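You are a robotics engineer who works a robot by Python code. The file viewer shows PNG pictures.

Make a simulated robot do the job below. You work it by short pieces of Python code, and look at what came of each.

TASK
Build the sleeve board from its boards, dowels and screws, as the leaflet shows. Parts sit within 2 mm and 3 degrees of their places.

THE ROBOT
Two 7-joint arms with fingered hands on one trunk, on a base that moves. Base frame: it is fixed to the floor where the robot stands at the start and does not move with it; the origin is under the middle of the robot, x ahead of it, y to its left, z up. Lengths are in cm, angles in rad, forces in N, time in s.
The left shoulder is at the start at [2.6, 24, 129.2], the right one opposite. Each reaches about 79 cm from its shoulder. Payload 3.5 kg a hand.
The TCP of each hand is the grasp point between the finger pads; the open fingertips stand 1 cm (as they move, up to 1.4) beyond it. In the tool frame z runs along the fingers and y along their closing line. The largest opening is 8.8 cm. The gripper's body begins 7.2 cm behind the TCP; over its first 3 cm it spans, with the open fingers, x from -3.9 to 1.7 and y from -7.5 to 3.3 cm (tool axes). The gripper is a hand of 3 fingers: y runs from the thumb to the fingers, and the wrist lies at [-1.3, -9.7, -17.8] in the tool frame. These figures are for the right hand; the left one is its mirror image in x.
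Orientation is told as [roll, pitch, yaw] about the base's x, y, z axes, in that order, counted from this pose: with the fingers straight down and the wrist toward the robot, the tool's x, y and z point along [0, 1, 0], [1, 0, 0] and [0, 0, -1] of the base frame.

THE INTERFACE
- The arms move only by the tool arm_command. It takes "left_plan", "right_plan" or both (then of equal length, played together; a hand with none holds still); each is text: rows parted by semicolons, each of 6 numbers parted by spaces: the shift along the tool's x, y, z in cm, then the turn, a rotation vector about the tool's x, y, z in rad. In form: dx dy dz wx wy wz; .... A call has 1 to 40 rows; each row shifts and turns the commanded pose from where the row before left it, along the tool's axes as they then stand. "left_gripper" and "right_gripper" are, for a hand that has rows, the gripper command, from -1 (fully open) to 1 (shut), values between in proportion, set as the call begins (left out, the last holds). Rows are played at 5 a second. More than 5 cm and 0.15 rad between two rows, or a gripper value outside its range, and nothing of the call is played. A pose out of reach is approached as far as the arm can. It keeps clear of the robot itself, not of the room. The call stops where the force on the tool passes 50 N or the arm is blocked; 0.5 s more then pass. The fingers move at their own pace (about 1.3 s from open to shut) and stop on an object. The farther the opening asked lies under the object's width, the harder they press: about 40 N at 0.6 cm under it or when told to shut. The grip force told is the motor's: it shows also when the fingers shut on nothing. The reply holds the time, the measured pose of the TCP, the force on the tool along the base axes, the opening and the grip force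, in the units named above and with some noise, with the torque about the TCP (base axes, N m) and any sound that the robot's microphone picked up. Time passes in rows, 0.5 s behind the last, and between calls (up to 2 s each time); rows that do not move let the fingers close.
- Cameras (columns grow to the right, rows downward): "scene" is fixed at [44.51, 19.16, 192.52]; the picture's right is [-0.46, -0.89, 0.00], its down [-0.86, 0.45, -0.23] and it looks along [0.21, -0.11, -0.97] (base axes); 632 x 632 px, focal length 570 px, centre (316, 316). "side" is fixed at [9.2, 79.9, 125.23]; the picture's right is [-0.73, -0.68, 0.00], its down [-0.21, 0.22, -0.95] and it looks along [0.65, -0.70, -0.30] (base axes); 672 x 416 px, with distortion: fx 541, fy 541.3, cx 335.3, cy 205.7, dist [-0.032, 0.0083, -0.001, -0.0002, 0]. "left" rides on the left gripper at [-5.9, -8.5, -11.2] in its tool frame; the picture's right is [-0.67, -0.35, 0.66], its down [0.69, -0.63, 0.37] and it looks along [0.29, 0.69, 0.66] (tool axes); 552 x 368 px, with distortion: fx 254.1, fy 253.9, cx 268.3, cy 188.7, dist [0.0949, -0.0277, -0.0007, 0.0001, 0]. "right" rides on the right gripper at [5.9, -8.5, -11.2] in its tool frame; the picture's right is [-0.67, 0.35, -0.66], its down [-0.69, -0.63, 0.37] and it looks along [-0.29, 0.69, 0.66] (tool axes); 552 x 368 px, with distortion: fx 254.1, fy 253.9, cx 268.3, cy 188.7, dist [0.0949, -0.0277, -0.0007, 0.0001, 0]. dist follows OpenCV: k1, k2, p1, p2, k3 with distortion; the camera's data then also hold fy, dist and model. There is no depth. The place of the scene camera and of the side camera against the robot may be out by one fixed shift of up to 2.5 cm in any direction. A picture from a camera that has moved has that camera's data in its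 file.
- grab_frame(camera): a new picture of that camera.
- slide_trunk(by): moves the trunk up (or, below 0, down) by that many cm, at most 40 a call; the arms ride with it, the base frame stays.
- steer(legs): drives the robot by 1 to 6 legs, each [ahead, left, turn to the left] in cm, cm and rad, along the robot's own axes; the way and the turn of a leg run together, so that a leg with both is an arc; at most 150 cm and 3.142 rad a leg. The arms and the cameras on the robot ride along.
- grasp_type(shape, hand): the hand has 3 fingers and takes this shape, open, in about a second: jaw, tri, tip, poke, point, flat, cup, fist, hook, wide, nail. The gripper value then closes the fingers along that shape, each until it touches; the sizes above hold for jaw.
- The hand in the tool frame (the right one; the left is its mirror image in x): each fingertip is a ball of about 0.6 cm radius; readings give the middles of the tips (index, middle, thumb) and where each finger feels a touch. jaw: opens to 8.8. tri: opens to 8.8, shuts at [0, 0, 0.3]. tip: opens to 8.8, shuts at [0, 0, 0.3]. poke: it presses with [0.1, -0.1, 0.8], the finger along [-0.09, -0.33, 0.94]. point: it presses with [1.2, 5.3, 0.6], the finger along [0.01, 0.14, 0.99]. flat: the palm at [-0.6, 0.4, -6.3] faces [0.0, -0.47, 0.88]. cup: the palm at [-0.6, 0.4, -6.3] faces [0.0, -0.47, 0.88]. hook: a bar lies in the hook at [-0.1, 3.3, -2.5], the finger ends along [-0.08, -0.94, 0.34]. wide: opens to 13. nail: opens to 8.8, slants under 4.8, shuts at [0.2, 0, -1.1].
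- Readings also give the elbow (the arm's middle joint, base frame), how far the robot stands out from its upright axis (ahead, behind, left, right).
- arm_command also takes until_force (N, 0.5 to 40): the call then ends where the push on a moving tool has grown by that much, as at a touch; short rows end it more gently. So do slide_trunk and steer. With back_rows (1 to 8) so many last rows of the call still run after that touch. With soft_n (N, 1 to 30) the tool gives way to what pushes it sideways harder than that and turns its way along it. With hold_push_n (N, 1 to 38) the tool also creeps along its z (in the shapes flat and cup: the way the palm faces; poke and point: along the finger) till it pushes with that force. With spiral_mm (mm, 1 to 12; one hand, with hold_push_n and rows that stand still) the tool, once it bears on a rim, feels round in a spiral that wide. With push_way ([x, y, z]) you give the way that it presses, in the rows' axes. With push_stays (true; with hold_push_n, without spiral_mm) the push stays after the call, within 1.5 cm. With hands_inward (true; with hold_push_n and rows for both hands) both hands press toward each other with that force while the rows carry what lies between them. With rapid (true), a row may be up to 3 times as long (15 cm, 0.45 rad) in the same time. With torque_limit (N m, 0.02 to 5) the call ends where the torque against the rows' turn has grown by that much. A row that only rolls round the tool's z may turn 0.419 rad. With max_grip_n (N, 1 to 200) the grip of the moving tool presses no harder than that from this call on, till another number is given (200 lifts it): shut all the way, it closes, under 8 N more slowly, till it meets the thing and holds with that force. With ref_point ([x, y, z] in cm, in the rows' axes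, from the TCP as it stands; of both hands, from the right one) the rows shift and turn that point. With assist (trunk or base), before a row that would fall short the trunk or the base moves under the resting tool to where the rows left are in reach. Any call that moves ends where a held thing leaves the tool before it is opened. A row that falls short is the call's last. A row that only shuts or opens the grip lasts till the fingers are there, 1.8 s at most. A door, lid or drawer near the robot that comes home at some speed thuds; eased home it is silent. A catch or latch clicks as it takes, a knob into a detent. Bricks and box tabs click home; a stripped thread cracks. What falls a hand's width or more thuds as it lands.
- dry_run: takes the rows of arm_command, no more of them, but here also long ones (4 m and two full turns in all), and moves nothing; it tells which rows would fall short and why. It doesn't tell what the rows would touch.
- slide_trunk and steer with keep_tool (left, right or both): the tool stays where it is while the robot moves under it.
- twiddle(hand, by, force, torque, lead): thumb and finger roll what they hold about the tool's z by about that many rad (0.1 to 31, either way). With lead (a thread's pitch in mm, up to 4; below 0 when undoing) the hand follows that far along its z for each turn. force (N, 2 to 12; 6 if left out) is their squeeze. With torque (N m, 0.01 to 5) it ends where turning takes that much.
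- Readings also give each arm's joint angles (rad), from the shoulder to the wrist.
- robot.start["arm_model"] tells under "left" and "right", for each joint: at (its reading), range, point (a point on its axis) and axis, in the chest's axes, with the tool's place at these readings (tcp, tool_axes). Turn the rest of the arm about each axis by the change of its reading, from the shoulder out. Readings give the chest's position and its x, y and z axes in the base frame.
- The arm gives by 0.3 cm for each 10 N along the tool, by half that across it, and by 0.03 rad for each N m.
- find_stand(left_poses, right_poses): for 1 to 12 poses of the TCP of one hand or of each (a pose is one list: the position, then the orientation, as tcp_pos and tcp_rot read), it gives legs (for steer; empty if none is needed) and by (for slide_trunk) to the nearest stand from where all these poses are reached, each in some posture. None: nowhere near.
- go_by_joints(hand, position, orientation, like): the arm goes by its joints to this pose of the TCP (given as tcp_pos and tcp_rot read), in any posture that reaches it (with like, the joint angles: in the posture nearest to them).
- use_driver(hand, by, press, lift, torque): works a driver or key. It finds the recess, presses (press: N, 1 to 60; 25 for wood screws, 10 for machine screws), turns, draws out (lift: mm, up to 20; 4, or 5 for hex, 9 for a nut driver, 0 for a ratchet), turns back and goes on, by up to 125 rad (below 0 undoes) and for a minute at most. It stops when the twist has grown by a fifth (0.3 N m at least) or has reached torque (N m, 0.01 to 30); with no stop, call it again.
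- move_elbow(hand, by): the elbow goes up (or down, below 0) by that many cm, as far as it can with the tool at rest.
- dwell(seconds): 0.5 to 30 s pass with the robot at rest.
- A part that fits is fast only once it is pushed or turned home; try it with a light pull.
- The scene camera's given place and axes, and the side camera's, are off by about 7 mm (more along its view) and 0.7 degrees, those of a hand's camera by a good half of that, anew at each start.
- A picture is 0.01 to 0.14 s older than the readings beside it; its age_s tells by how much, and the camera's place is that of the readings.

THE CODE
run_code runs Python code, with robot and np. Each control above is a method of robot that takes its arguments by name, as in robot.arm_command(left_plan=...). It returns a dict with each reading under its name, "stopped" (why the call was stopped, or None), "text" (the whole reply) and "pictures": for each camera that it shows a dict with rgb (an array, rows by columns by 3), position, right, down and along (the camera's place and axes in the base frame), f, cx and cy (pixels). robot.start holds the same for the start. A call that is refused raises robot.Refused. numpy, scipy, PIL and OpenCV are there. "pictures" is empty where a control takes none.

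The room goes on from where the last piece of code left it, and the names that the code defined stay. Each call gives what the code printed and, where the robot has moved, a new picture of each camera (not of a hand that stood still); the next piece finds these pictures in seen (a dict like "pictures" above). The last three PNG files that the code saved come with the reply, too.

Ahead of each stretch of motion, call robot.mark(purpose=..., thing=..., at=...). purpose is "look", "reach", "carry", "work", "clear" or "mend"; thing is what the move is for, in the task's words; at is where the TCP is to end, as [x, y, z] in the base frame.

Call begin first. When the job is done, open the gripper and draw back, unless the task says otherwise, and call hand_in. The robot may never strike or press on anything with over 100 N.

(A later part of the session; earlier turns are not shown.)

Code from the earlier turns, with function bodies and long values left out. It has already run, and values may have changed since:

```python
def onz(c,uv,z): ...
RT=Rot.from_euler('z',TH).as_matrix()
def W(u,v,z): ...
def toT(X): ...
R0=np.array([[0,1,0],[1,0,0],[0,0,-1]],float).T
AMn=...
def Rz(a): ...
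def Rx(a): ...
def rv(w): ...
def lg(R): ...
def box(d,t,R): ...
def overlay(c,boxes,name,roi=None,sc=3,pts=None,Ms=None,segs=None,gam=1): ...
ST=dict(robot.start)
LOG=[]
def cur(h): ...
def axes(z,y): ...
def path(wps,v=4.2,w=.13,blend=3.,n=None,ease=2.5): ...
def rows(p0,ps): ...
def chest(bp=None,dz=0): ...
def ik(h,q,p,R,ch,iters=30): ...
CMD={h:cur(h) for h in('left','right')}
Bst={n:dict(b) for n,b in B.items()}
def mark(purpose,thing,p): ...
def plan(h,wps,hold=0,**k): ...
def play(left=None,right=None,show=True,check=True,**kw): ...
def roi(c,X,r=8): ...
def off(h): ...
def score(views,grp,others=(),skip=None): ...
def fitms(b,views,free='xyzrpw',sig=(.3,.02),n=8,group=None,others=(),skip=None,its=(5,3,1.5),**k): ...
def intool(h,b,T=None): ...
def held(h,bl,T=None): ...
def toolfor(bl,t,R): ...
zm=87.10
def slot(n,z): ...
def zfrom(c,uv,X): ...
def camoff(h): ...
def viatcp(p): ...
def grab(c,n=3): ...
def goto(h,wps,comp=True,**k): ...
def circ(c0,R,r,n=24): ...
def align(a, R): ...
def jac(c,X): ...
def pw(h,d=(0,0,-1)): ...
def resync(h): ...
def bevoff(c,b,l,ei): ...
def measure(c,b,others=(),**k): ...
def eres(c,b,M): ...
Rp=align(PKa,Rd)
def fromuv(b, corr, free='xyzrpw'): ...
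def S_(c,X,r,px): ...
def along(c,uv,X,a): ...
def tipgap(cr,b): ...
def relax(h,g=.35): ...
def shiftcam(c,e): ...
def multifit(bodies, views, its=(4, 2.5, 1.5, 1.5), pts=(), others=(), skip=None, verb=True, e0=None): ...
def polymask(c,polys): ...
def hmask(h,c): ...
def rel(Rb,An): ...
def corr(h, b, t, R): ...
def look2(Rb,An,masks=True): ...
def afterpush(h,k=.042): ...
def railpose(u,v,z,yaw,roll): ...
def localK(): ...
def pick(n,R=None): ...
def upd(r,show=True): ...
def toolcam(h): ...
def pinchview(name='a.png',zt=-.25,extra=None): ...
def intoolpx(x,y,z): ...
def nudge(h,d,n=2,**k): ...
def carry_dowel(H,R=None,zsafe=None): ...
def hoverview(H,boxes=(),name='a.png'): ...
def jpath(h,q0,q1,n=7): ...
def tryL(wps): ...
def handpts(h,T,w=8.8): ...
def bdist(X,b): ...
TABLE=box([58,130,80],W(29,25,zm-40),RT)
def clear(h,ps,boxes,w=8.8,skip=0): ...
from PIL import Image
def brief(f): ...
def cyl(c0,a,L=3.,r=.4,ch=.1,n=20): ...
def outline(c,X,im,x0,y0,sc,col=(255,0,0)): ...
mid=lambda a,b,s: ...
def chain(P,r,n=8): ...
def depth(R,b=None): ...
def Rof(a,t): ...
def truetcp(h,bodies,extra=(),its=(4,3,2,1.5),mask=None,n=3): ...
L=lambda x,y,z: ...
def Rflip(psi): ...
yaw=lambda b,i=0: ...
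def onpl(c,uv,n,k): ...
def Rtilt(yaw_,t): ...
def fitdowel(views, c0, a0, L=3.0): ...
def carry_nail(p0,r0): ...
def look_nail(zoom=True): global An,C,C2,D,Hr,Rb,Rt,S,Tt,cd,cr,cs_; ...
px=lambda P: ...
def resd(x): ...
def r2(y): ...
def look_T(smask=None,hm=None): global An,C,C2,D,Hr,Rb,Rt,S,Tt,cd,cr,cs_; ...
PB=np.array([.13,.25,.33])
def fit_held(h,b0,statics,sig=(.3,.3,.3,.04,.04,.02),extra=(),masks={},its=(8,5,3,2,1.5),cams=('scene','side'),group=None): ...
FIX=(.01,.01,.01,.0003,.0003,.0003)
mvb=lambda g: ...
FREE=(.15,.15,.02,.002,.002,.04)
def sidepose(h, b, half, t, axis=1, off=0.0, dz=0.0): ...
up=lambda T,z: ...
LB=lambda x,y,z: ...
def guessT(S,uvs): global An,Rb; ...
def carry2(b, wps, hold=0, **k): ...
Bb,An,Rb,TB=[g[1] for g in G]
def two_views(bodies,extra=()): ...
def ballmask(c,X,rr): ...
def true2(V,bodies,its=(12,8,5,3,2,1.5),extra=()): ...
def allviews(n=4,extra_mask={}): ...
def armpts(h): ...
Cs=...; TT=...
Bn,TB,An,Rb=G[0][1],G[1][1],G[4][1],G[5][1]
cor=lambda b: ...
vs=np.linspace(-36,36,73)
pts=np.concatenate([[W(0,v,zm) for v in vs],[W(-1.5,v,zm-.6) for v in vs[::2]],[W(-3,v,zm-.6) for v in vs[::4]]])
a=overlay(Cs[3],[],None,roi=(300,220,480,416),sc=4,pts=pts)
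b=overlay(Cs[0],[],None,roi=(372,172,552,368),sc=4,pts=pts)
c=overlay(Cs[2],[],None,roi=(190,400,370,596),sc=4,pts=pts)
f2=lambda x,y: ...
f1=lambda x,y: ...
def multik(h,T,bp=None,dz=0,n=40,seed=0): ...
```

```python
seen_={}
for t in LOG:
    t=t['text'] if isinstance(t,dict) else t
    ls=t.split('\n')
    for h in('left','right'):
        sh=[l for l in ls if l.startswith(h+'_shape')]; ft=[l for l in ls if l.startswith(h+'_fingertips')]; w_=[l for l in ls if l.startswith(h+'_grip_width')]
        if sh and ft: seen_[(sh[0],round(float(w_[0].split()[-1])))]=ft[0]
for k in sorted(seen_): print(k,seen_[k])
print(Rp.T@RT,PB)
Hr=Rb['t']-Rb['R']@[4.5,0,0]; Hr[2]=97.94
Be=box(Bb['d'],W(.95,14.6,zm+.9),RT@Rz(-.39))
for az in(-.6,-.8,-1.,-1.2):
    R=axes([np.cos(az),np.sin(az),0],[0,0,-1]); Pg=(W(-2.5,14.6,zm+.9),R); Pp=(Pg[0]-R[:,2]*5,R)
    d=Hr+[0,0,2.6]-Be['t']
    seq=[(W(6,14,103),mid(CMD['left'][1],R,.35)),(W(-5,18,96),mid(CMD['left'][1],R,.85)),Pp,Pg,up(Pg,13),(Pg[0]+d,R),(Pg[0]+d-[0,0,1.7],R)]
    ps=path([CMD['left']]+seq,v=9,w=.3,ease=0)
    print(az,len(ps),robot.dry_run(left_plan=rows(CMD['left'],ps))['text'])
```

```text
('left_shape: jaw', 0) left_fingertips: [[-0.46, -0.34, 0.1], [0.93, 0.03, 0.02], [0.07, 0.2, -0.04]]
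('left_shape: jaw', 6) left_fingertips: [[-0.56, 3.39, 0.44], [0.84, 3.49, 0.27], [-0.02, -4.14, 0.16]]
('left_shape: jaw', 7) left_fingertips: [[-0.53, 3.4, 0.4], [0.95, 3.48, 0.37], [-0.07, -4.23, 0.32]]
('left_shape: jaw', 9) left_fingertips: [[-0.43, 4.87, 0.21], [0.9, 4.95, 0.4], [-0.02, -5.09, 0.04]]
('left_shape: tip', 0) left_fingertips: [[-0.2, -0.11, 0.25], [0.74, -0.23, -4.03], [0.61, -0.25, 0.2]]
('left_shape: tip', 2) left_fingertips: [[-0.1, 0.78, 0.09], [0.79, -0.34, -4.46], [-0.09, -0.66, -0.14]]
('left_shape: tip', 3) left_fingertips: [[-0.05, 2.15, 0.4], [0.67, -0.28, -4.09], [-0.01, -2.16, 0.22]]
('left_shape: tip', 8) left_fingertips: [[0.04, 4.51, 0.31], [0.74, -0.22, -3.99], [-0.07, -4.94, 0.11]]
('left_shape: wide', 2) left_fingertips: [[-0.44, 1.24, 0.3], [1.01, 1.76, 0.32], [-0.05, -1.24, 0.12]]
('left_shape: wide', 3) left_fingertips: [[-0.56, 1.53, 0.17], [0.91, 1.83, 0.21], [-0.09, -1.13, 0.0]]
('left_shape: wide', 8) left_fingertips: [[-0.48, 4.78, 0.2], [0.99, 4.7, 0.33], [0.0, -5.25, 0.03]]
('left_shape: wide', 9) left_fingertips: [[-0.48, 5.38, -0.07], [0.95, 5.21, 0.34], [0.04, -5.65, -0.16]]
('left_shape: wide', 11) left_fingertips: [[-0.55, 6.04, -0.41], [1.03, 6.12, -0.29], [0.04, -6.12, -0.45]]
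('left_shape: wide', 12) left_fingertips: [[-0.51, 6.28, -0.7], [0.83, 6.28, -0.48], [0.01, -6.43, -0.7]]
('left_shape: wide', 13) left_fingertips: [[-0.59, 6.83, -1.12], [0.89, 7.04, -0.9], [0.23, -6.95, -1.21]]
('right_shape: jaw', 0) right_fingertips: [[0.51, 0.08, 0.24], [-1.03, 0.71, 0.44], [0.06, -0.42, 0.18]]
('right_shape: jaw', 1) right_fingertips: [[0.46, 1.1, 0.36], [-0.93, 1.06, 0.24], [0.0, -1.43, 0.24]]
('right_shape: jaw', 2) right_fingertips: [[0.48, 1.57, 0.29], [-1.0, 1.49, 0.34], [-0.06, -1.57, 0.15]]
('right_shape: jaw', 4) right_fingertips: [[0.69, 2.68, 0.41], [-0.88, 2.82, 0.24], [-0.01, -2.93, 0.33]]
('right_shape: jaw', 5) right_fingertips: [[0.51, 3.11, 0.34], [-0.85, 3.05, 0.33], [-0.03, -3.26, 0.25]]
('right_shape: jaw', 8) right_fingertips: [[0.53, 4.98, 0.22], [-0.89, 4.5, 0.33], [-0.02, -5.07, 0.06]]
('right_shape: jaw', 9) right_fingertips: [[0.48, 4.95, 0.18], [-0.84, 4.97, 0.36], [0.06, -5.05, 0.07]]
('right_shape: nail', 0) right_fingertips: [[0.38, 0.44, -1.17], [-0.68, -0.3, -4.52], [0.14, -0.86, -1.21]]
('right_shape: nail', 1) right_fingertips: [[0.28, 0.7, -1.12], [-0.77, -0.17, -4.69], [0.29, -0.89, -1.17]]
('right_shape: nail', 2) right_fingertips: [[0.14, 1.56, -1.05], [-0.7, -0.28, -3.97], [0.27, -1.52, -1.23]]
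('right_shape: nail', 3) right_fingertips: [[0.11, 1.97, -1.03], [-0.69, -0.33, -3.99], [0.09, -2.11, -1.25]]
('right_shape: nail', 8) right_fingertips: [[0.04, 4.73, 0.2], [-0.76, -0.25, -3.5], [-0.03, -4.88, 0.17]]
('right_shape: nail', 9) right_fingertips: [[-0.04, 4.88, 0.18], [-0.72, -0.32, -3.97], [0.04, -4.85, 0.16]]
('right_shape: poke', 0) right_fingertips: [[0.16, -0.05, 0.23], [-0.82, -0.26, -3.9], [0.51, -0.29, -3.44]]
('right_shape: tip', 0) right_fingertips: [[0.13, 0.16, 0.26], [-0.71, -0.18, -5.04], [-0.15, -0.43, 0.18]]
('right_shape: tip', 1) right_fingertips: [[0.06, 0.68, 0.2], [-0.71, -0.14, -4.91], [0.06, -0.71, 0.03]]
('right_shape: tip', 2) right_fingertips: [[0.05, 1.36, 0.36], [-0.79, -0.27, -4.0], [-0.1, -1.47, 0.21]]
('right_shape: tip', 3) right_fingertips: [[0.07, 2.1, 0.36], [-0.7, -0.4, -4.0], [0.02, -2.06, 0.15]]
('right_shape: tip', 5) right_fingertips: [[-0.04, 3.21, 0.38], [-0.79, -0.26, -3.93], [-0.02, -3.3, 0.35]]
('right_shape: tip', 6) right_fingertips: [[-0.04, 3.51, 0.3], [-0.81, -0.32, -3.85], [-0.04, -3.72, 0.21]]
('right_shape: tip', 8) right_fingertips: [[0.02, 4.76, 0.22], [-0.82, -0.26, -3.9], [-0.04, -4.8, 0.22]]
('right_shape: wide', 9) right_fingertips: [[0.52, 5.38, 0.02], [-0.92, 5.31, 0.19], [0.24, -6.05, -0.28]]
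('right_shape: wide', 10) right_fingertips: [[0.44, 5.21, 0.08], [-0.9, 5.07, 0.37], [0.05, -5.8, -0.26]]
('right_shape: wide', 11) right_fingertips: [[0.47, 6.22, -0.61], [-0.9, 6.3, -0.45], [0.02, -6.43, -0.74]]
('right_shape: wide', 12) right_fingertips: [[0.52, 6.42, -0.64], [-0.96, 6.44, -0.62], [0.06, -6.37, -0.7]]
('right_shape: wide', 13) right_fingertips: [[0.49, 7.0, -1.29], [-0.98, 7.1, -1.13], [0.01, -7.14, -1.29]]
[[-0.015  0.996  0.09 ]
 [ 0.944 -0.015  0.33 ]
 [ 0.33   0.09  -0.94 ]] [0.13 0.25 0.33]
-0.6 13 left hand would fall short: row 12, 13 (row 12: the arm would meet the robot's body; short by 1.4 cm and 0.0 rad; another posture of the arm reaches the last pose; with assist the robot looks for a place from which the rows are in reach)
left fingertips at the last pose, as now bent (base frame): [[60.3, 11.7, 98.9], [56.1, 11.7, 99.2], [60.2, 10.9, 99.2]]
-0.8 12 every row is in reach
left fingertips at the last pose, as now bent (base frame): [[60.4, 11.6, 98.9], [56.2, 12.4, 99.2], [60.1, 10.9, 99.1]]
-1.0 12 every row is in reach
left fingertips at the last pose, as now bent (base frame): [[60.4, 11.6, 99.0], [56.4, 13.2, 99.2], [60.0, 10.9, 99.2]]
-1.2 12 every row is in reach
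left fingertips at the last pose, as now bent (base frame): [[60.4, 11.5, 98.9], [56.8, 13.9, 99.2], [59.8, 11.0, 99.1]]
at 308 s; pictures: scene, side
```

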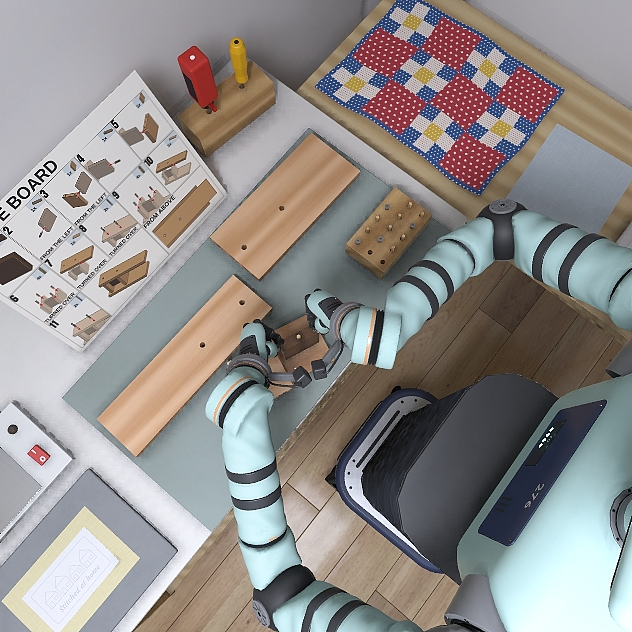

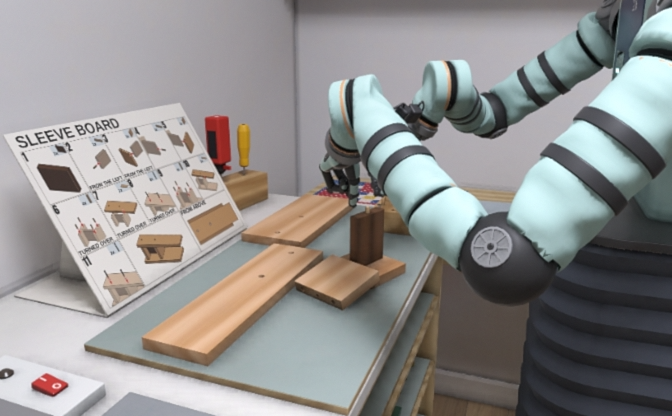

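```python
for h in TT: CMD[h]=(TT[h][0],cur(h)[1])
PBc=np.array([.13,0.,.3])
dr=RT@np.array([np.cos(2.576),np.sin(2.576),0])
c0=Bn['t']+Bn['R']@[5,-.4,0]; c0[2]=88.5; nB=RT@[np.cos(-.394),np.sin(-.394),0]
b0=c0+nB*1.0; b1=c0+nB*.55+dr*7.5; b1[2]=88.25; b2=b1+dr*3.8; print(toT(b0),toT(b1),toT(b2))
def pk(b,R): return (b-R@PBc,R)
for ya,le in((-.39,0),(-.6,0),(-.39,-.12),(-.6,-.1),(-.8,0)):
    R=RT@Rz(ya)@Rx(le)@R0
    seq=[pk(W(14,5,102),mid(CMD['right'][1],R,.9)),pk(b0+[0,0,6],R),pk(b0,R),pk(b1,R),pk(b2,R)]
    ps=path([CMD['right']]+seq,v=2,w=.13,ease=0,blend=2); print(ya,le,len(ps)); clear('right',ps,dict(rail=Rb,dowel=box([.8,.8,2.2],Hr,RT),top=TB),w=0,skip=3)
    print(robot.dry_run(right_plan=rows(CMD['right'],ps))['text'].split('\n')[0])
```

```text
[15.852  6.91  88.5  ] [ 9.104 11.102 88.25 ] [ 5.896 13.139 88.25 ]
-0.39 0 17
right {'rail': (1.3, 'row', 11, 'pt', 12), 'dowel': (3.8, 'row', 10, 'pt', 12), 'top': (1.2, 'row', 11, 'pt', 3)}
right hand would fall short: row 3, 4, 5, 6, 7, 8, 9, 10, 11, 12, 13, 14, 15, 16, 17 (row 3: the arm would meet the other arm; short by 0.9 cm and 0.017 rad; another posture of the arm reaches the last pose; with assist the robot looks for a place from which the rows are in reach)
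-0.6 0 17
right {'rail': (2.1, 'row', 11, 'pt', 12), 'dowel': (3.9, 'row', 0, 'pt', 7), 'top': (1.3, 'row', 11, 'pt', 3)}
right hand would fall short: row 3, 4, 5, 6, 7, 8, 9, 10, 11, 13, 14, 15, 16, 17 (row 3: the arm would meet the other arm; short by 1.7 cm and 0.052 rad; the last pose is in reach with the trunk moved by -25.0 cm; with assist the robot looks for a place from which the rows are in reach)
-0.39 -0.12 17
right {'rail': (2.6, 'row', 11, 'pt', 12), 'dowel': (3.9, 'row', 0, 'pt', 7), 'top': (1.1, 'row', 11, 'pt', 3)}
right hand would fall short: row 3, 4, 5, 6, 7, 8, 9, 10, 11, 12, 13, 14, 15, 16, 17 (row 3: the arm would meet the other arm; short by 1.5 cm and 0.052 rad; the last pose is in reach with the trunk moved by -25.0 cm; with assist the robot looks for a place from which the rows are in reach)
-0.6 -0.1 17
right {'rail': (3.2, 'row', 11, 'pt', 12), 'dowel': (3.9, 'row', 0, 'pt', 7), 'top': (1.2, 'row', 11, 'pt', 3)}
right hand would fall short: row 3, 4, 5, 6, 7, 8, 9, 10, 11, 13, 14, 15, 16, 17 (row 3: the arm would meet the other arm; short by 2.0 cm and 0.07 rad; no clear posture reaches the last pose from here; it does with the base 7.1 cm ahead and 7.1 to the left; it does with the tool turned by [0.227, 0.14, -0.017] rad about the base axes; with assist the robot looks for a place from which the rows are in reach)
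-0.8 0 18
right {'rail': (2.7, 'row', 12, 'pt', 11), 'dowel': (3.9, 'row', 0, 'pt', 7), 'top': (1.6, 'row', 12, 'pt', 3)}
right hand would fall short: row 3, 4, 5, 6, 7, 8, 9, 10, 11, 12, 15, 16, 17, 18 (row 3: the arm would meet the other arm; short by 1.9 cm and 0.07 rad; no clear posture reaches the last pose from here; it does with the base 0.0 cm ahead and 10.0 to the left; it does with the tool turned by [0.244, 0.105, 0.0] rad about the base axes; with assist the robot looks for a place from which the rows are in reach)
at 311 s; pictures: scene, side
```

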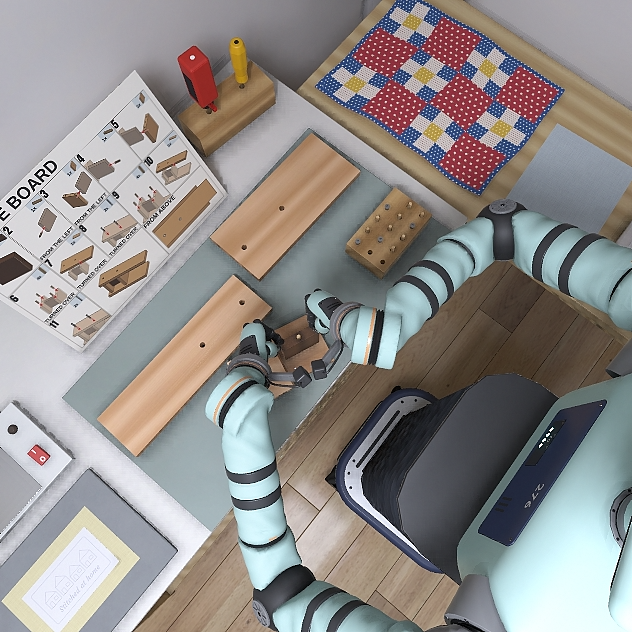

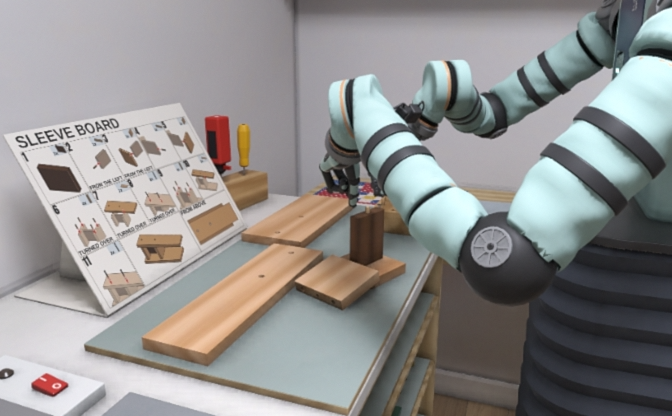

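```python
az=-.95; RL=axes([np.cos(az),np.sin(az),0],[0,0,-1]); Pg=(W(-2.5,15.6,zm+.9),RL); Pw=(Pg[0]-RL[:,2]*3,RL)
l0=CMD['left']
pl=plan('left',[(W(9,11,104),mid(l0[1],RL,.2)),(W(1,19,101),mid(l0[1],RL,.62)),(W(-5.5,20.5,93),mid(l0[1],RL,.93)),Pw],v=4,w=.14,blend=4)
RR=RT@Rz(-.45)@R0
pr=plan('right',[pk(W(9,-1,102),CMD['right'][1]),pk(W(14.5,5,101.5),mid(CMD['right'][1],RR,.8)),pk(b0+[0,0,6],RR),pk(b0,RR)],n=len(pl),blend=2.5)
print(len(pl)); clear('left',pl,dict(rail=Rb,B=Bn,top=TB,table=box([58,130,4],W(28.2,25,zm-2),RT)),w=6.5)
clear('right',pr,dict(rail=Rb,dowel=box([.8,.8,2.2],Hr,RT),top=TB,B=Bn),w=0)
pd=path([pr[-1],pk(b1,RR),pk(b2,RR)],v=1.2,blend=1)
print(robot.dry_run(left_plan=rows(CMD['left'],pl+[pl[-1]]*len(pd)),right_plan=rows(CMD['right'],pr+pd))['text'])
```

```text
21
left {'rail': (3.3, 'row', 0, 'pt', 1), 'B': (8.7, 'row', 0, 'pt', 1), 'top': (11.1, 'row', 0, 'pt', 1), 'table': (2.2, 'row', 20, 'pt', 0)}
right {'rail': (1.3, 'row', 20, 'pt', 12), 'dowel': (2.2, 'row', 0, 'pt', 0), 'top': (0.1, 'row', 20, 'pt', 0), 'B': (-0.3, 'row', 18, 'pt', 2)}
every row is in reach
left fingertips at the last pose, as now bent (base frame): [[45.3, 23.7, 88.3], [41.3, 25.2, 88.5], [44.9, 23.1, 88.5]]
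right fingertips at the last pose, as now bent (base frame): [[56.7, 23.2, 88.3], [56.3, 22.3, 93.6], [56.1, 22.9, 88.4]]
at 313 s; pictures: scene, side
```

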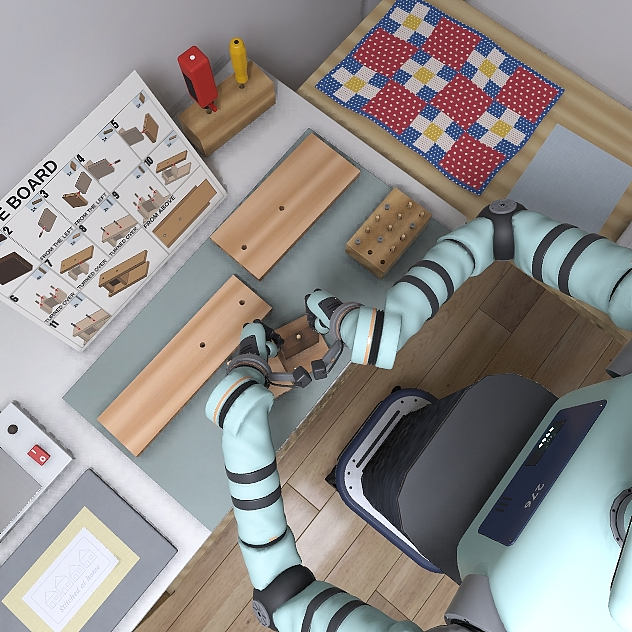

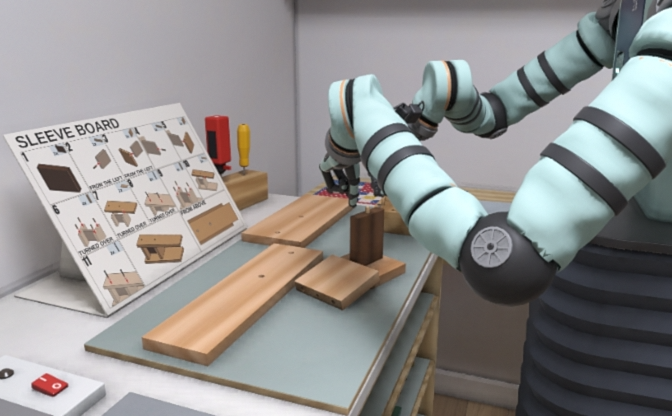

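```python
mark('mend','second post',pr[-1][0])
upd(robot.grasp_type(shape='poke',hand='right'),False); upd(robot.grasp_type(shape='jaw',hand='left'),False)
r=play(left=pl,right=pr,left_gripper=-.4,check=False,max_grip_n=200)
print(ST['left_joint angles'],ST['right_fingertips'],ST['left_fingertips'])
V=allviews()
Image.fromarray(np.concatenate([overlay(V[h],[Bn,An,Rb,TB],None,sc=1.4) for h in('left','right')],1)).save('a.png')
```

```text
L [-4.412 18.045 88.33 ] dcmd [-0.167  0.004  0.317] [ 0.002  0.006 -0.006] F [0.3 0.2 0.7] M [0.   0.03 0.02] w 6.1 0.0
R [15.865  6.697 88.78 ] dcmd [ 0.07  -0.096 -0.02 ] [ 0.001  0.    -0.002] F [ 0.8  0.  -0.4] M [ 0.   -0.02 -0.03] w 0.01 0.1
  > left joints allow a turn about the tool's z of: [0.873, -1.396]
  > right joints allow a turn about the tool's z of: [0.175, -1.222]
[-0.414, 0.272, -0.017, 1.993, 1.454, -1.281, 2.314] [[0.14, 0.13, 0.27], [-0.84, -0.28, -3.98], [0.53, -0.3, -3.57]] [[-0.49, 3.66, 0.47], [0.9, 3.7, 0.34], [-0.07, -3.66, 0.15]]
at 320 s; pictures: scene, right, left, side, a.png
```

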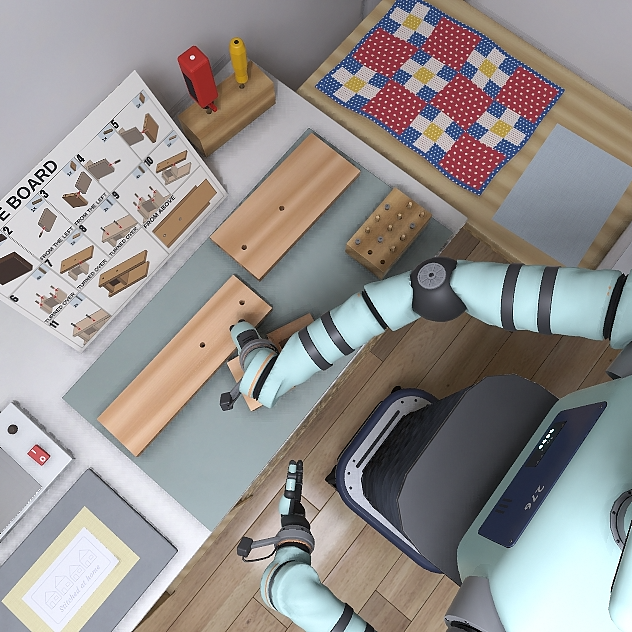

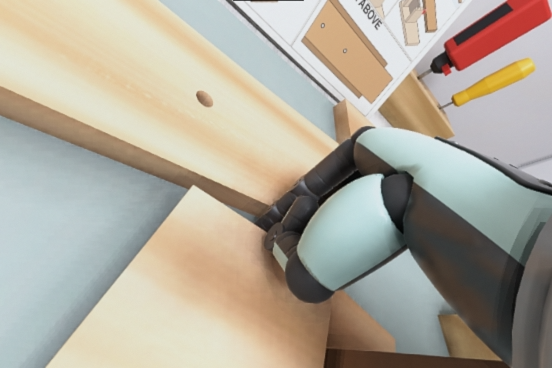

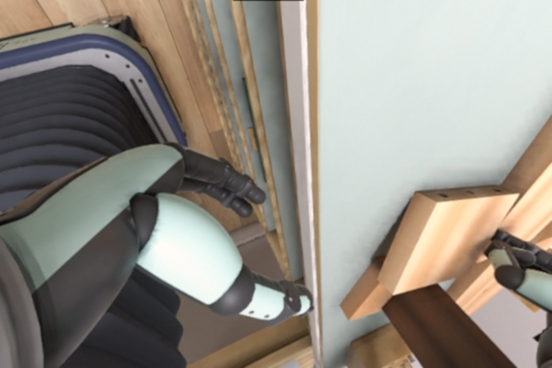

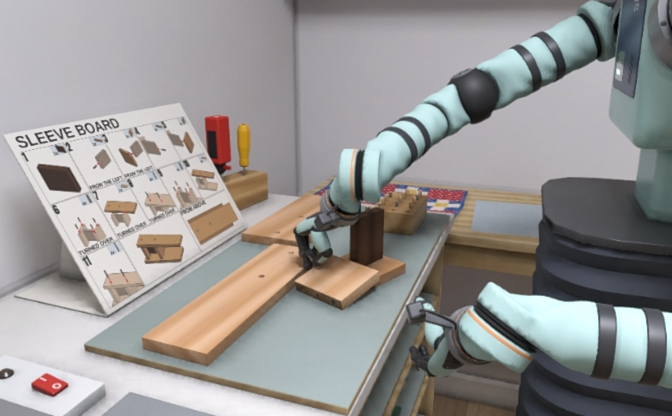

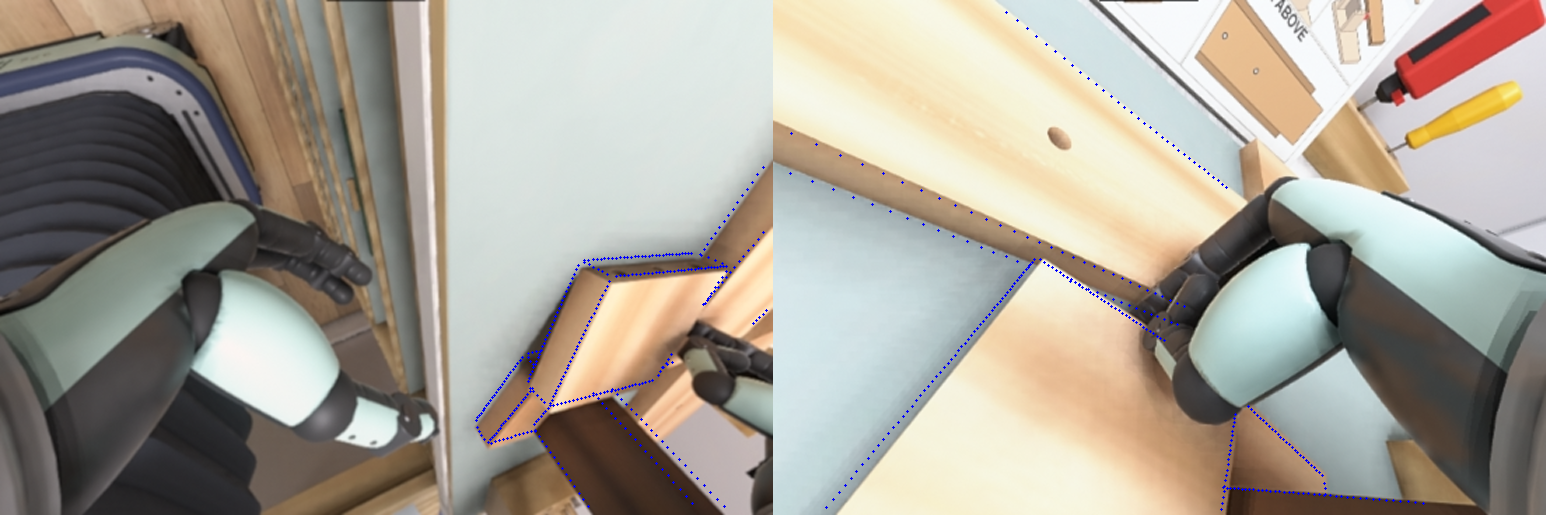

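```python
pd=plan('right',[pk(c0+nB*.5,RR),pk(b1,RR)],v=1.1,blend=.5)
mark('mend','second post',pd[-1][0])
r=play(right=pd,check=False); print(r['text'].split('right_touch')[-1][:60])
V=allviews()
Be=box(Bb['d'],Bn['t']+dr*7.5,RT@Rz(-.39)); Be['t'][2]=zm+.9
Image.fromarray(np.concatenate([overlay(V[h],[Be,An,Rb,TB],None,sc=1.4) for h in('left','right')],1)).save('a.png')
```

```text
L [-4.393 18.037 88.35 ] dcmd [-0.148 -0.003  0.337] [ 0.003  0.007 -0.005] F [ 0.4 -0.3 -0.4] M [0.   0.03 0.  ] w 6.1 0.0
R [ 9.029 10.885 88.48 ] dcmd [-0.019 -0.1   -0.07 ] [ 0.001  0.    -0.006] F [ 0.7 -0.5  0.2] M [ 0.04  0.01 -0.01] w 0.01 0.0
  > right_touch: [[0.13, -0.42, 0.27], -, -]
  > right joints allow a turn about the tool's z of: [0.175, -1.571]
: [[0.13, -0.42, 0.27], -, -]
right_joint angles: [1.173, -0
at 322 s; pictures: scene, right, side, a.png
```

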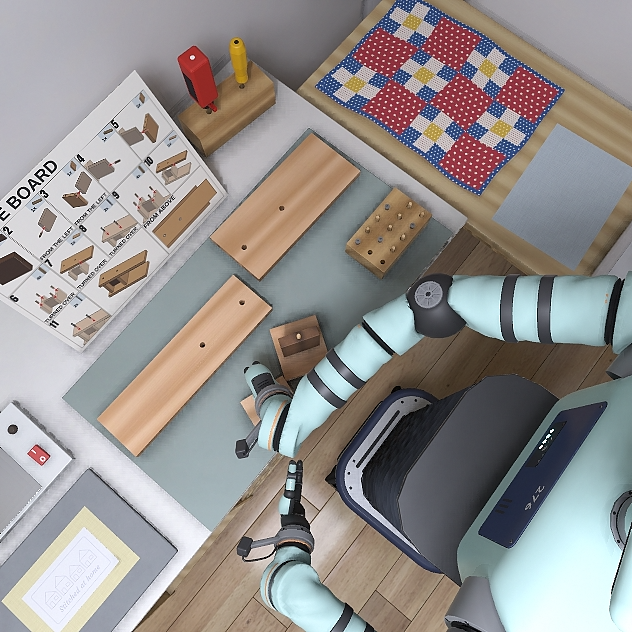

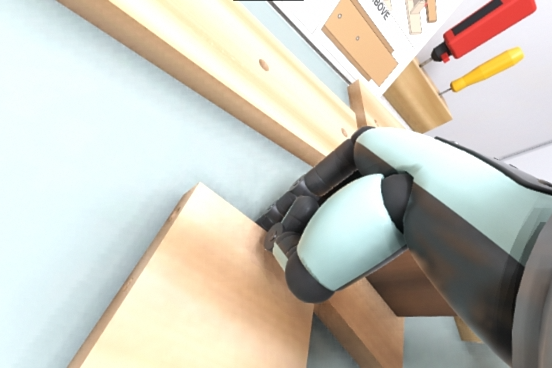

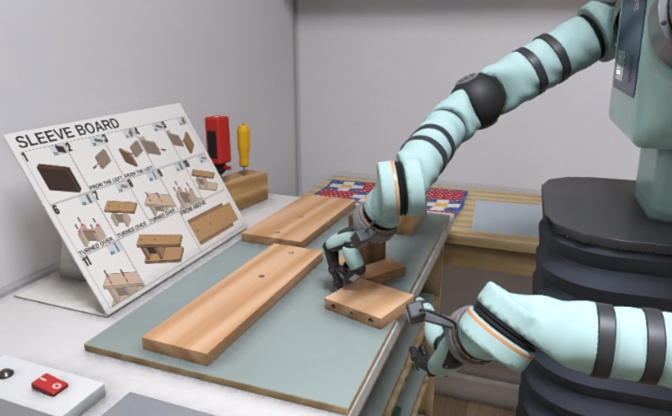

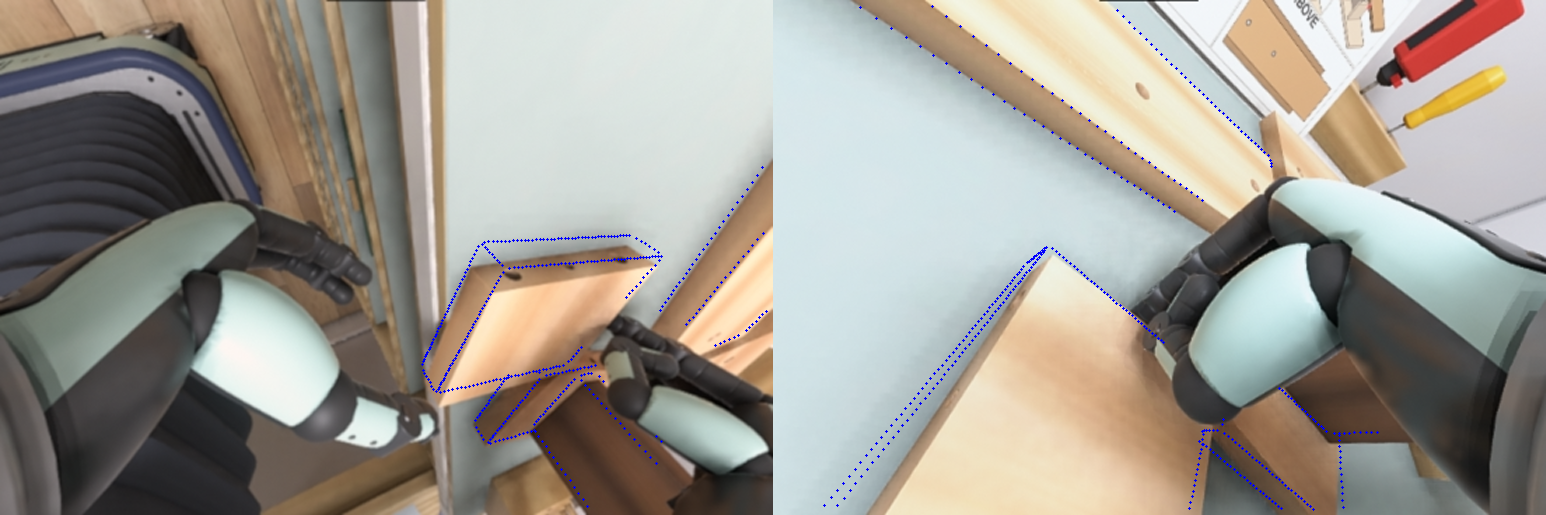

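```python
Be=fromuv(Be,[(V['side'],[-5,4.5,.9],(381,319)),(V['side'],[5,4.5,.9],(325,297)),(V['side'],[-5,4.5,-.9],(380,328)),(V['right'],[5,4.5,.9],(200,183)),(V['left'],[-5,4.5,-.9],(338,191)),(V['left'],[-5,-4.5,.9],(315,290))],'xyw')
def refit(V,b,sig=(.3,.3,.03,.004,.004,.04),its=(8,5,3,2,1.5)):
    global An,Rb,Hr
    G,Cs,TT=true2(V,[(b,[b],sig),(TB,[TB],FIX),(Bst['F'],[Bst['F']],FIX),(An,[An],FREE),(Rb,[Rb],FREE)],its=its)
    An,Rb=G[3][1],G[4][1]; Hr=Rb['t']-Rb['R']@[4.5,0,0]; Hr[2]=97.94; b=G[0][1]
    print('b',toT(b['t']),lg(RT.T@b['R']),'A',yaw(An),'rail',yaw(Rb,2)-np.pi,toT(Hr))
    for h in TT: print(h,toT(TT[h][0]),(TT[h][0]-CMD[h][0])@RT)
    return b,Cs,TT
Be,Cs,TT=refit(V,Be)
print('ball in B',(TT['right'][0]+TT['right'][1]@PBc-Be['t'])@Be['R'])
Image.fromarray(np.concatenate([overlay(c,[Be,An,Rb,TB],None,sc=1.4) for c in Cs[:2]],1)).save('a.png')
```

```text
pts rms 1.36
 body 0 [ 4.068 12.983 88.014] moved [-0.097  0.278  0.001 -0.003 -0.002 -0.025]
 body 1 [22.6   16.462 88.031] moved [-0.004 -0.    -0.002  0.    -0.    -0.   ]
 body 2 [ 28.521 -19.294  88.012] moved [ 0.001  0.003 -0.    -0.    -0.     0.   ]
 body 3 [ 8.15   0.995 88.025] moved [-0.008 -0.049  0.012  0.004  0.    -0.17 ]
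 body 4 [ 8.178  0.958 93.424] moved [-0.031 -0.09   0.019  0.002  0.002 -0.173]
 view 0 [ 0.134  0.072 -0.216  0.005 -0.005 -0.001] [(0, 0, 266, 0.11), (1, 0, 60, 0.12), (2, 0, 20, 0.09), (3, 0, 78, 0.18), (4, 0, 48, 0.21)]
 view 1 [-0.004  0.018 -0.046 -0.001 -0.001  0.001] [(0, 0, 184, 0.08), (1, 0, 107, 0.1), (2, 0, 59, 0.08), (3, 0, 70, 0.1), (4, 0, 33, 0.09)]
 view 2 [ 0.009  0.007 -0.041 -0.    -0.     0.   ] [(0, 0, 10, 0.1), (1, 0, 121, 0.05), (2, 0, 89, 0.05), (3, 0, 53, 0.2), (4, 0, 92, 0.07)]
 view 3 [ 0.048 -0.05  -0.023  0.     0.     0.   ] [(0, 0, 94, 0.1), (1, 0, 317, 0.18), (2, 0, 174, 0.12), (3, 0, 48, 0.09), (4, 0, 14, 0.03)]
b [ 4.068 12.983 88.014] [-0.003 -0.002 -0.319] A -0.5857715887046194 rail -0.559253371295787 [ 8.195  0.955 97.94 ]
left [-4.227 18.153 88.074] [0.018 0.113 0.06 ]
right [ 9.046 10.9   88.447] [-0.002 -0.085 -0.103]
ball in B [ 5.398 -0.29   0.118]
at 322 s; pictures: a.png
```

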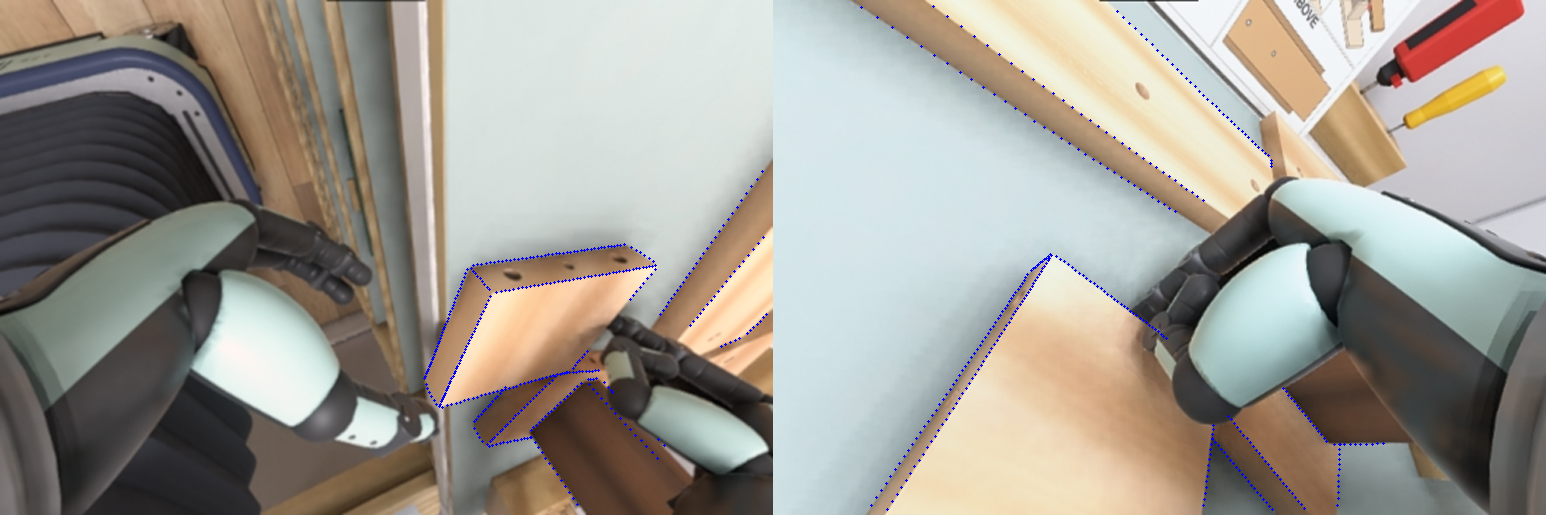

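```python
for h in TT: CMD[h]=(CMD[h][0]+.7*(TT[h][0]-CMD[h][0]),CMD[h][1])
d2=RT@np.array([np.cos(np.pi-.375),np.sin(np.pi-.375),0])*3.42
az=-.85; RL=axes([np.cos(az),np.sin(az),0],[0,0,-1]); Pg=(W(-2.5,14.3,zm+.9),RL)
pr=plan('right',[(CMD['right'][0]+d2,CMD['right'][1])],n=7); pl=plan('left',[Pg],n=7)
mark('reach','second post',Pg[0])
r=play(left=pl,right=pr)
V=allviews(); Be=box(Be['d'],Be['t']+d2,Be['R'])
Be,Cs,TT=refit(V,Be); print('TCP in B',(TT['left'][0]-Be['t'])@Be['R'], toT(TT['left'][0]+np.array(ST['left_fingertips'])@TT['left'][1].T))
Image.fromarray(np.concatenate([overlay(c,[Be,An,Rb,TB],None,sc=1.4) for c in Cs[:2]],1)).save('a.png')
```

```text
L [-2.724 14.372 88.16 ] dcmd [-0.224  0.072  0.147] [-0.003  0.007 -0.005] F [ 0.1 -0.4  0.4] M [ 0.01 -0.01 -0.01] w 6.1 0.1
R [ 5.949 12.151 88.5  ] dcmd [ 0.084 -0.027  0.022] [ 0.002  0.    -0.002] F [ 0.2 -0.4 -0.2] M [0.04 0.04 0.01] w 0.01 0.1
  > right_touch: [[0.04, -0.64, 0.2], -, -]
  > left joints allow a turn about the tool's z of: [6.283, -1.571]
  > right joints allow a turn about the tool's z of: [0.175, -1.745]
 body 0 [ 0.811 14.153 88.044] moved [-0.074 -0.082  0.03  -0.    -0.003  0.042]
 body 1 [22.602 16.463 88.037] moved [-0.003  0.001  0.004 -0.    -0.    -0.   ]
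 body 2 [ 28.519 -19.296  88.011] moved [-0.001  0.001 -0.002 -0.    -0.     0.   ]
 body 3 [ 8.123  0.944 88.018] moved [-0.027 -0.051 -0.006 -0.001  0.    -0.032]
 body 4 [ 8.197  0.911 93.427] moved [ 0.02  -0.047  0.003  0.    -0.001 -0.036]
 view 0 [ 0.122  0.069 -0.137  0.006 -0.003  0.001] [(0, 0, 256, 0.11), (1, 0, 73, 0.14), (2, 0, 43, 0.12), (3, 0, 69, 0.09), (4, 0, 31, 0.11)]
 view 1 [ 0.074  0.101  0.043 -0.001  0.    -0.003] [(0, 0, 178, 0.06), (1, 0, 116, 0.18), (2, 0, 55, 0.1), (3, 0, 74, 0.15), (4, 0, 11, 0.14)]
 view 2 [ 0.015  0.007 -0.041  0.     0.     0.   ] [(0, 0, 12, 0.09), (1, 0, 121, 0.05), (2, 0, 89, 0.06), (3, 0, 61, 0.31), (4, 0, 94, 0.13)]
 view 3 [ 0.045 -0.05  -0.017 -0.     0.     0.   ] [(0, 0, 74, 0.08), (1, 0, 327, 0.17), (2, 0, 229, 0.13), (3, 0, 49, 0.13), (4, 0, 21, 0.22)]
b [ 0.811 14.153 88.044] [-0.003 -0.005 -0.277] A -0.6178365119083675 rail -0.5951457018437081 [ 8.211  0.905 97.94 ]
left [-2.562 14.494 87.958] [-0.062  0.194 -0.056]
right [ 5.995 12.227 88.551] [0.131 0.049 0.073]
TCP in B [-3.338 -0.594 -0.069] [[-1.898 14.473 84.295]
 [-3.032 13.658 84.257]
 [-2.397 14.416 91.617]]
at 324 s; pictures: scene, right, left, side, a.png
```

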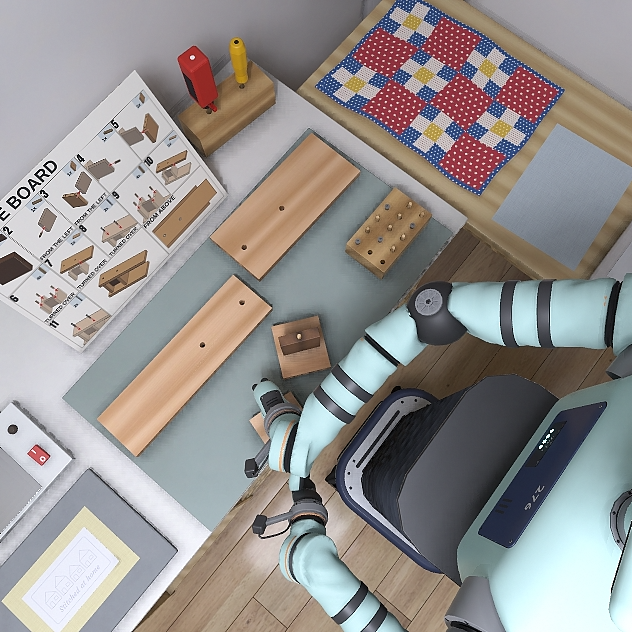

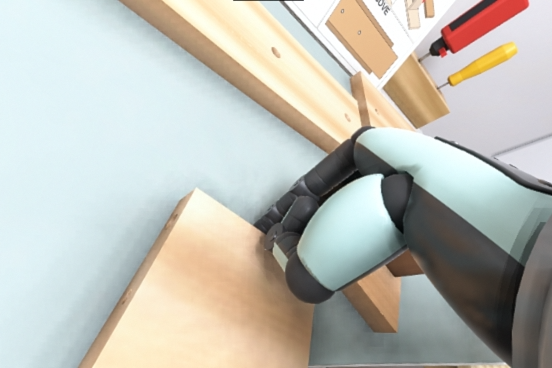

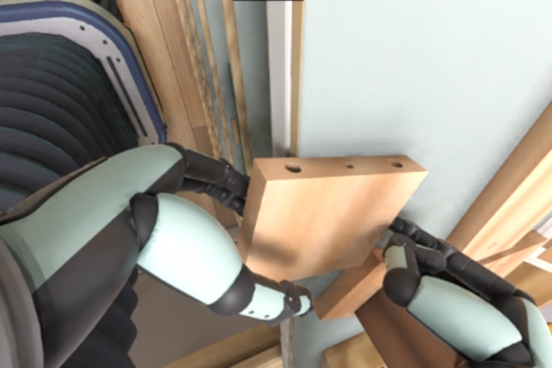

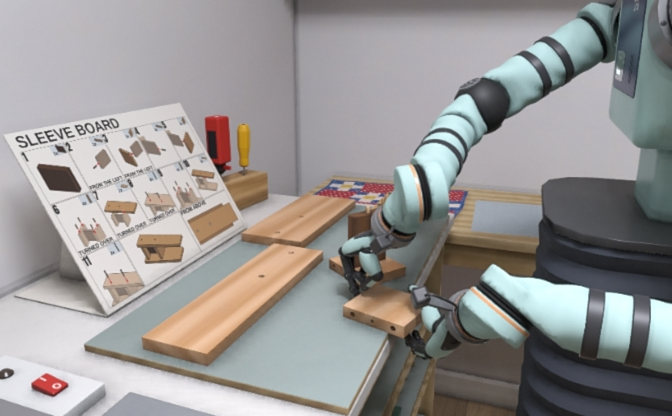

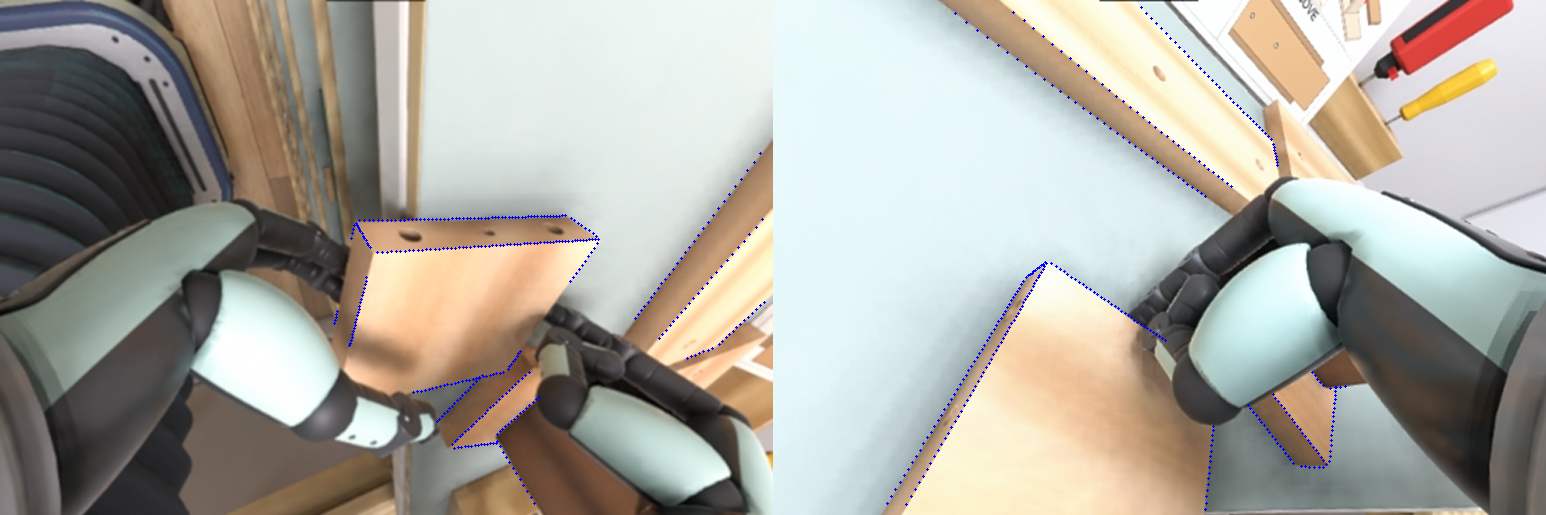

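```python
for h in TT: CMD[h]=(CMD[h][0]+.7*(TT[h][0]-CMD[h][0]),CMD[h][1])
r0=CMD['right']; Rw=Rz(.1)@Rp
pr=plan('right',[(r0[0]+RT@[.8,-.3,2],r0[1]),(W(9,9,103),mid(r0[1],Rw,.4)),(W(9,-9,103),Rw)],v=3.2,blend=3)
l0=(CMD['left'][0]+[0,0,.05],CMD['left'][1]); n=len(pr)
pl=[l0]*8+path([l0,up(l0,4)],n=max(5,n-8)); print(n,len(pl))
clear('right',pr,dict(rail=Rb,dowel=box([.8,.8,2.2],Hr,RT),B=Be),w=0)
mark('carry','second post',pl[-1][0])
r=play(left=pl,right=pr,left_gripper=1,max_grip_n=24)
V=allviews(); Bh=box(Be['d'],Be['t']+[0,0,4],Be['R'])
Bh,Cs,TT=refit(V,Bh,sig=(.3,.3,.3,.04,.04,.04)); print(ST['left_fingertips'])
Image.fromarray(np.concatenate([overlay(c,[Bh,An,Rb,TB],None,sc=1.4) for c in Cs[:2]],1)).save('a.png')
```

```text
13 13
right {'rail': (3.7, 'row', 3, 'pt', 4), 'dowel': (3.1, 'row', 8, 'pt', 2), 'B': (-0.5, 'row', 0, 'pt', 2)}
L [-2.565 14.26  92.23 ] dcmd [-0.022 -0.175  0.206] [-0.001  0.005 -0.005] F [-0.4 -0.  -1.1] M [-0.02  0.05 -0.01] w 1.2 23.8
R [  8.999  -8.966 103.07 ] dcmd [-0.001  0.034  0.07 ] [ 0.002  0.003 -0.007] F [-0.7  0.2  0.3] M [0.02 0.03 0.02] w 0.01 0.1
  > left_touch: [[-0.61, 0.86, 0.38], [0.92, 0.86, 0.24], [-0.01, -0.89, 0.17]]
  > left joints allow a turn about the tool's z of: [6.283, -1.396]
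  > right joints allow a turn about the tool's z of: [1.222, -4.363]
 body 0 [ 0.988 13.968 91.949] moved [ 0.177 -0.186 -0.096  0.06   0.057 -0.048]
 body 1 [22.6   16.457 88.039] moved [-0.005 -0.005  0.005  0.    -0.    -0.   ]
 body 2 [ 28.521 -19.289  88.009] moved [ 0.     0.008 -0.004 -0.    -0.     0.   ]
 body 3 [ 8.146  0.901 88.009] moved [ 0.024 -0.043 -0.009 -0.001  0.002 -0.037]
 body 4 [ 8.155  0.898 93.449] moved [-0.043 -0.013  0.022 -0.003 -0.001 -0.042]
 view 0 [ 0.095  0.074 -0.247  0.004  0.001  0.002] [(0, 0, 284, 0.12), (1, 0, 157, 0.13), (2, 0, 103, 0.08), (3, 0, 63, 0.23), (4, 0, 97, 0.31)]
 view 1 [ 0.017  0.091 -0.033  0.    -0.     0.   ] [(1, 0, 120, 0.09), (2, 0, 201, 0.09), (3, 0, 76, 0.09), (4, 0, 223, 0.11)]
 view 2 [ 0.018  0.008 -0.041  0.     0.    -0.   ] [(0, 0, 72, 0.11), (1, 0, 120, 0.06), (2, 0, 89, 0.05), (3, 0, 67, 0.08), (4, 0, 92, 0.09)]
 view 3 [ 0.047 -0.056 -0.013  0.     0.     0.   ] [(0, 0, 95, 0.09), (1, 0, 327, 0.17), (2, 0, 229, 0.13), (3, 0, 47, 0.12), (4, 0, 101, 0.24)]
b [ 0.988 13.968 91.949] [ 0.049  0.06  -0.324] A -0.6547948984085519 rail -0.6370736234208398 [ 8.163  0.906 97.94 ]
left [-2.454 14.375 91.931] [ 0.09  -0.061 -0.093]
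right [  9.017  -8.872 103.037] [0.017 0.128 0.037]
[[-0.62, 1.2, 0.35], [0.94, 1.19, 0.34], [-0.02, -1.21, 0.27]]
at 328 s; pictures: scene, right, left, side, a.png
```

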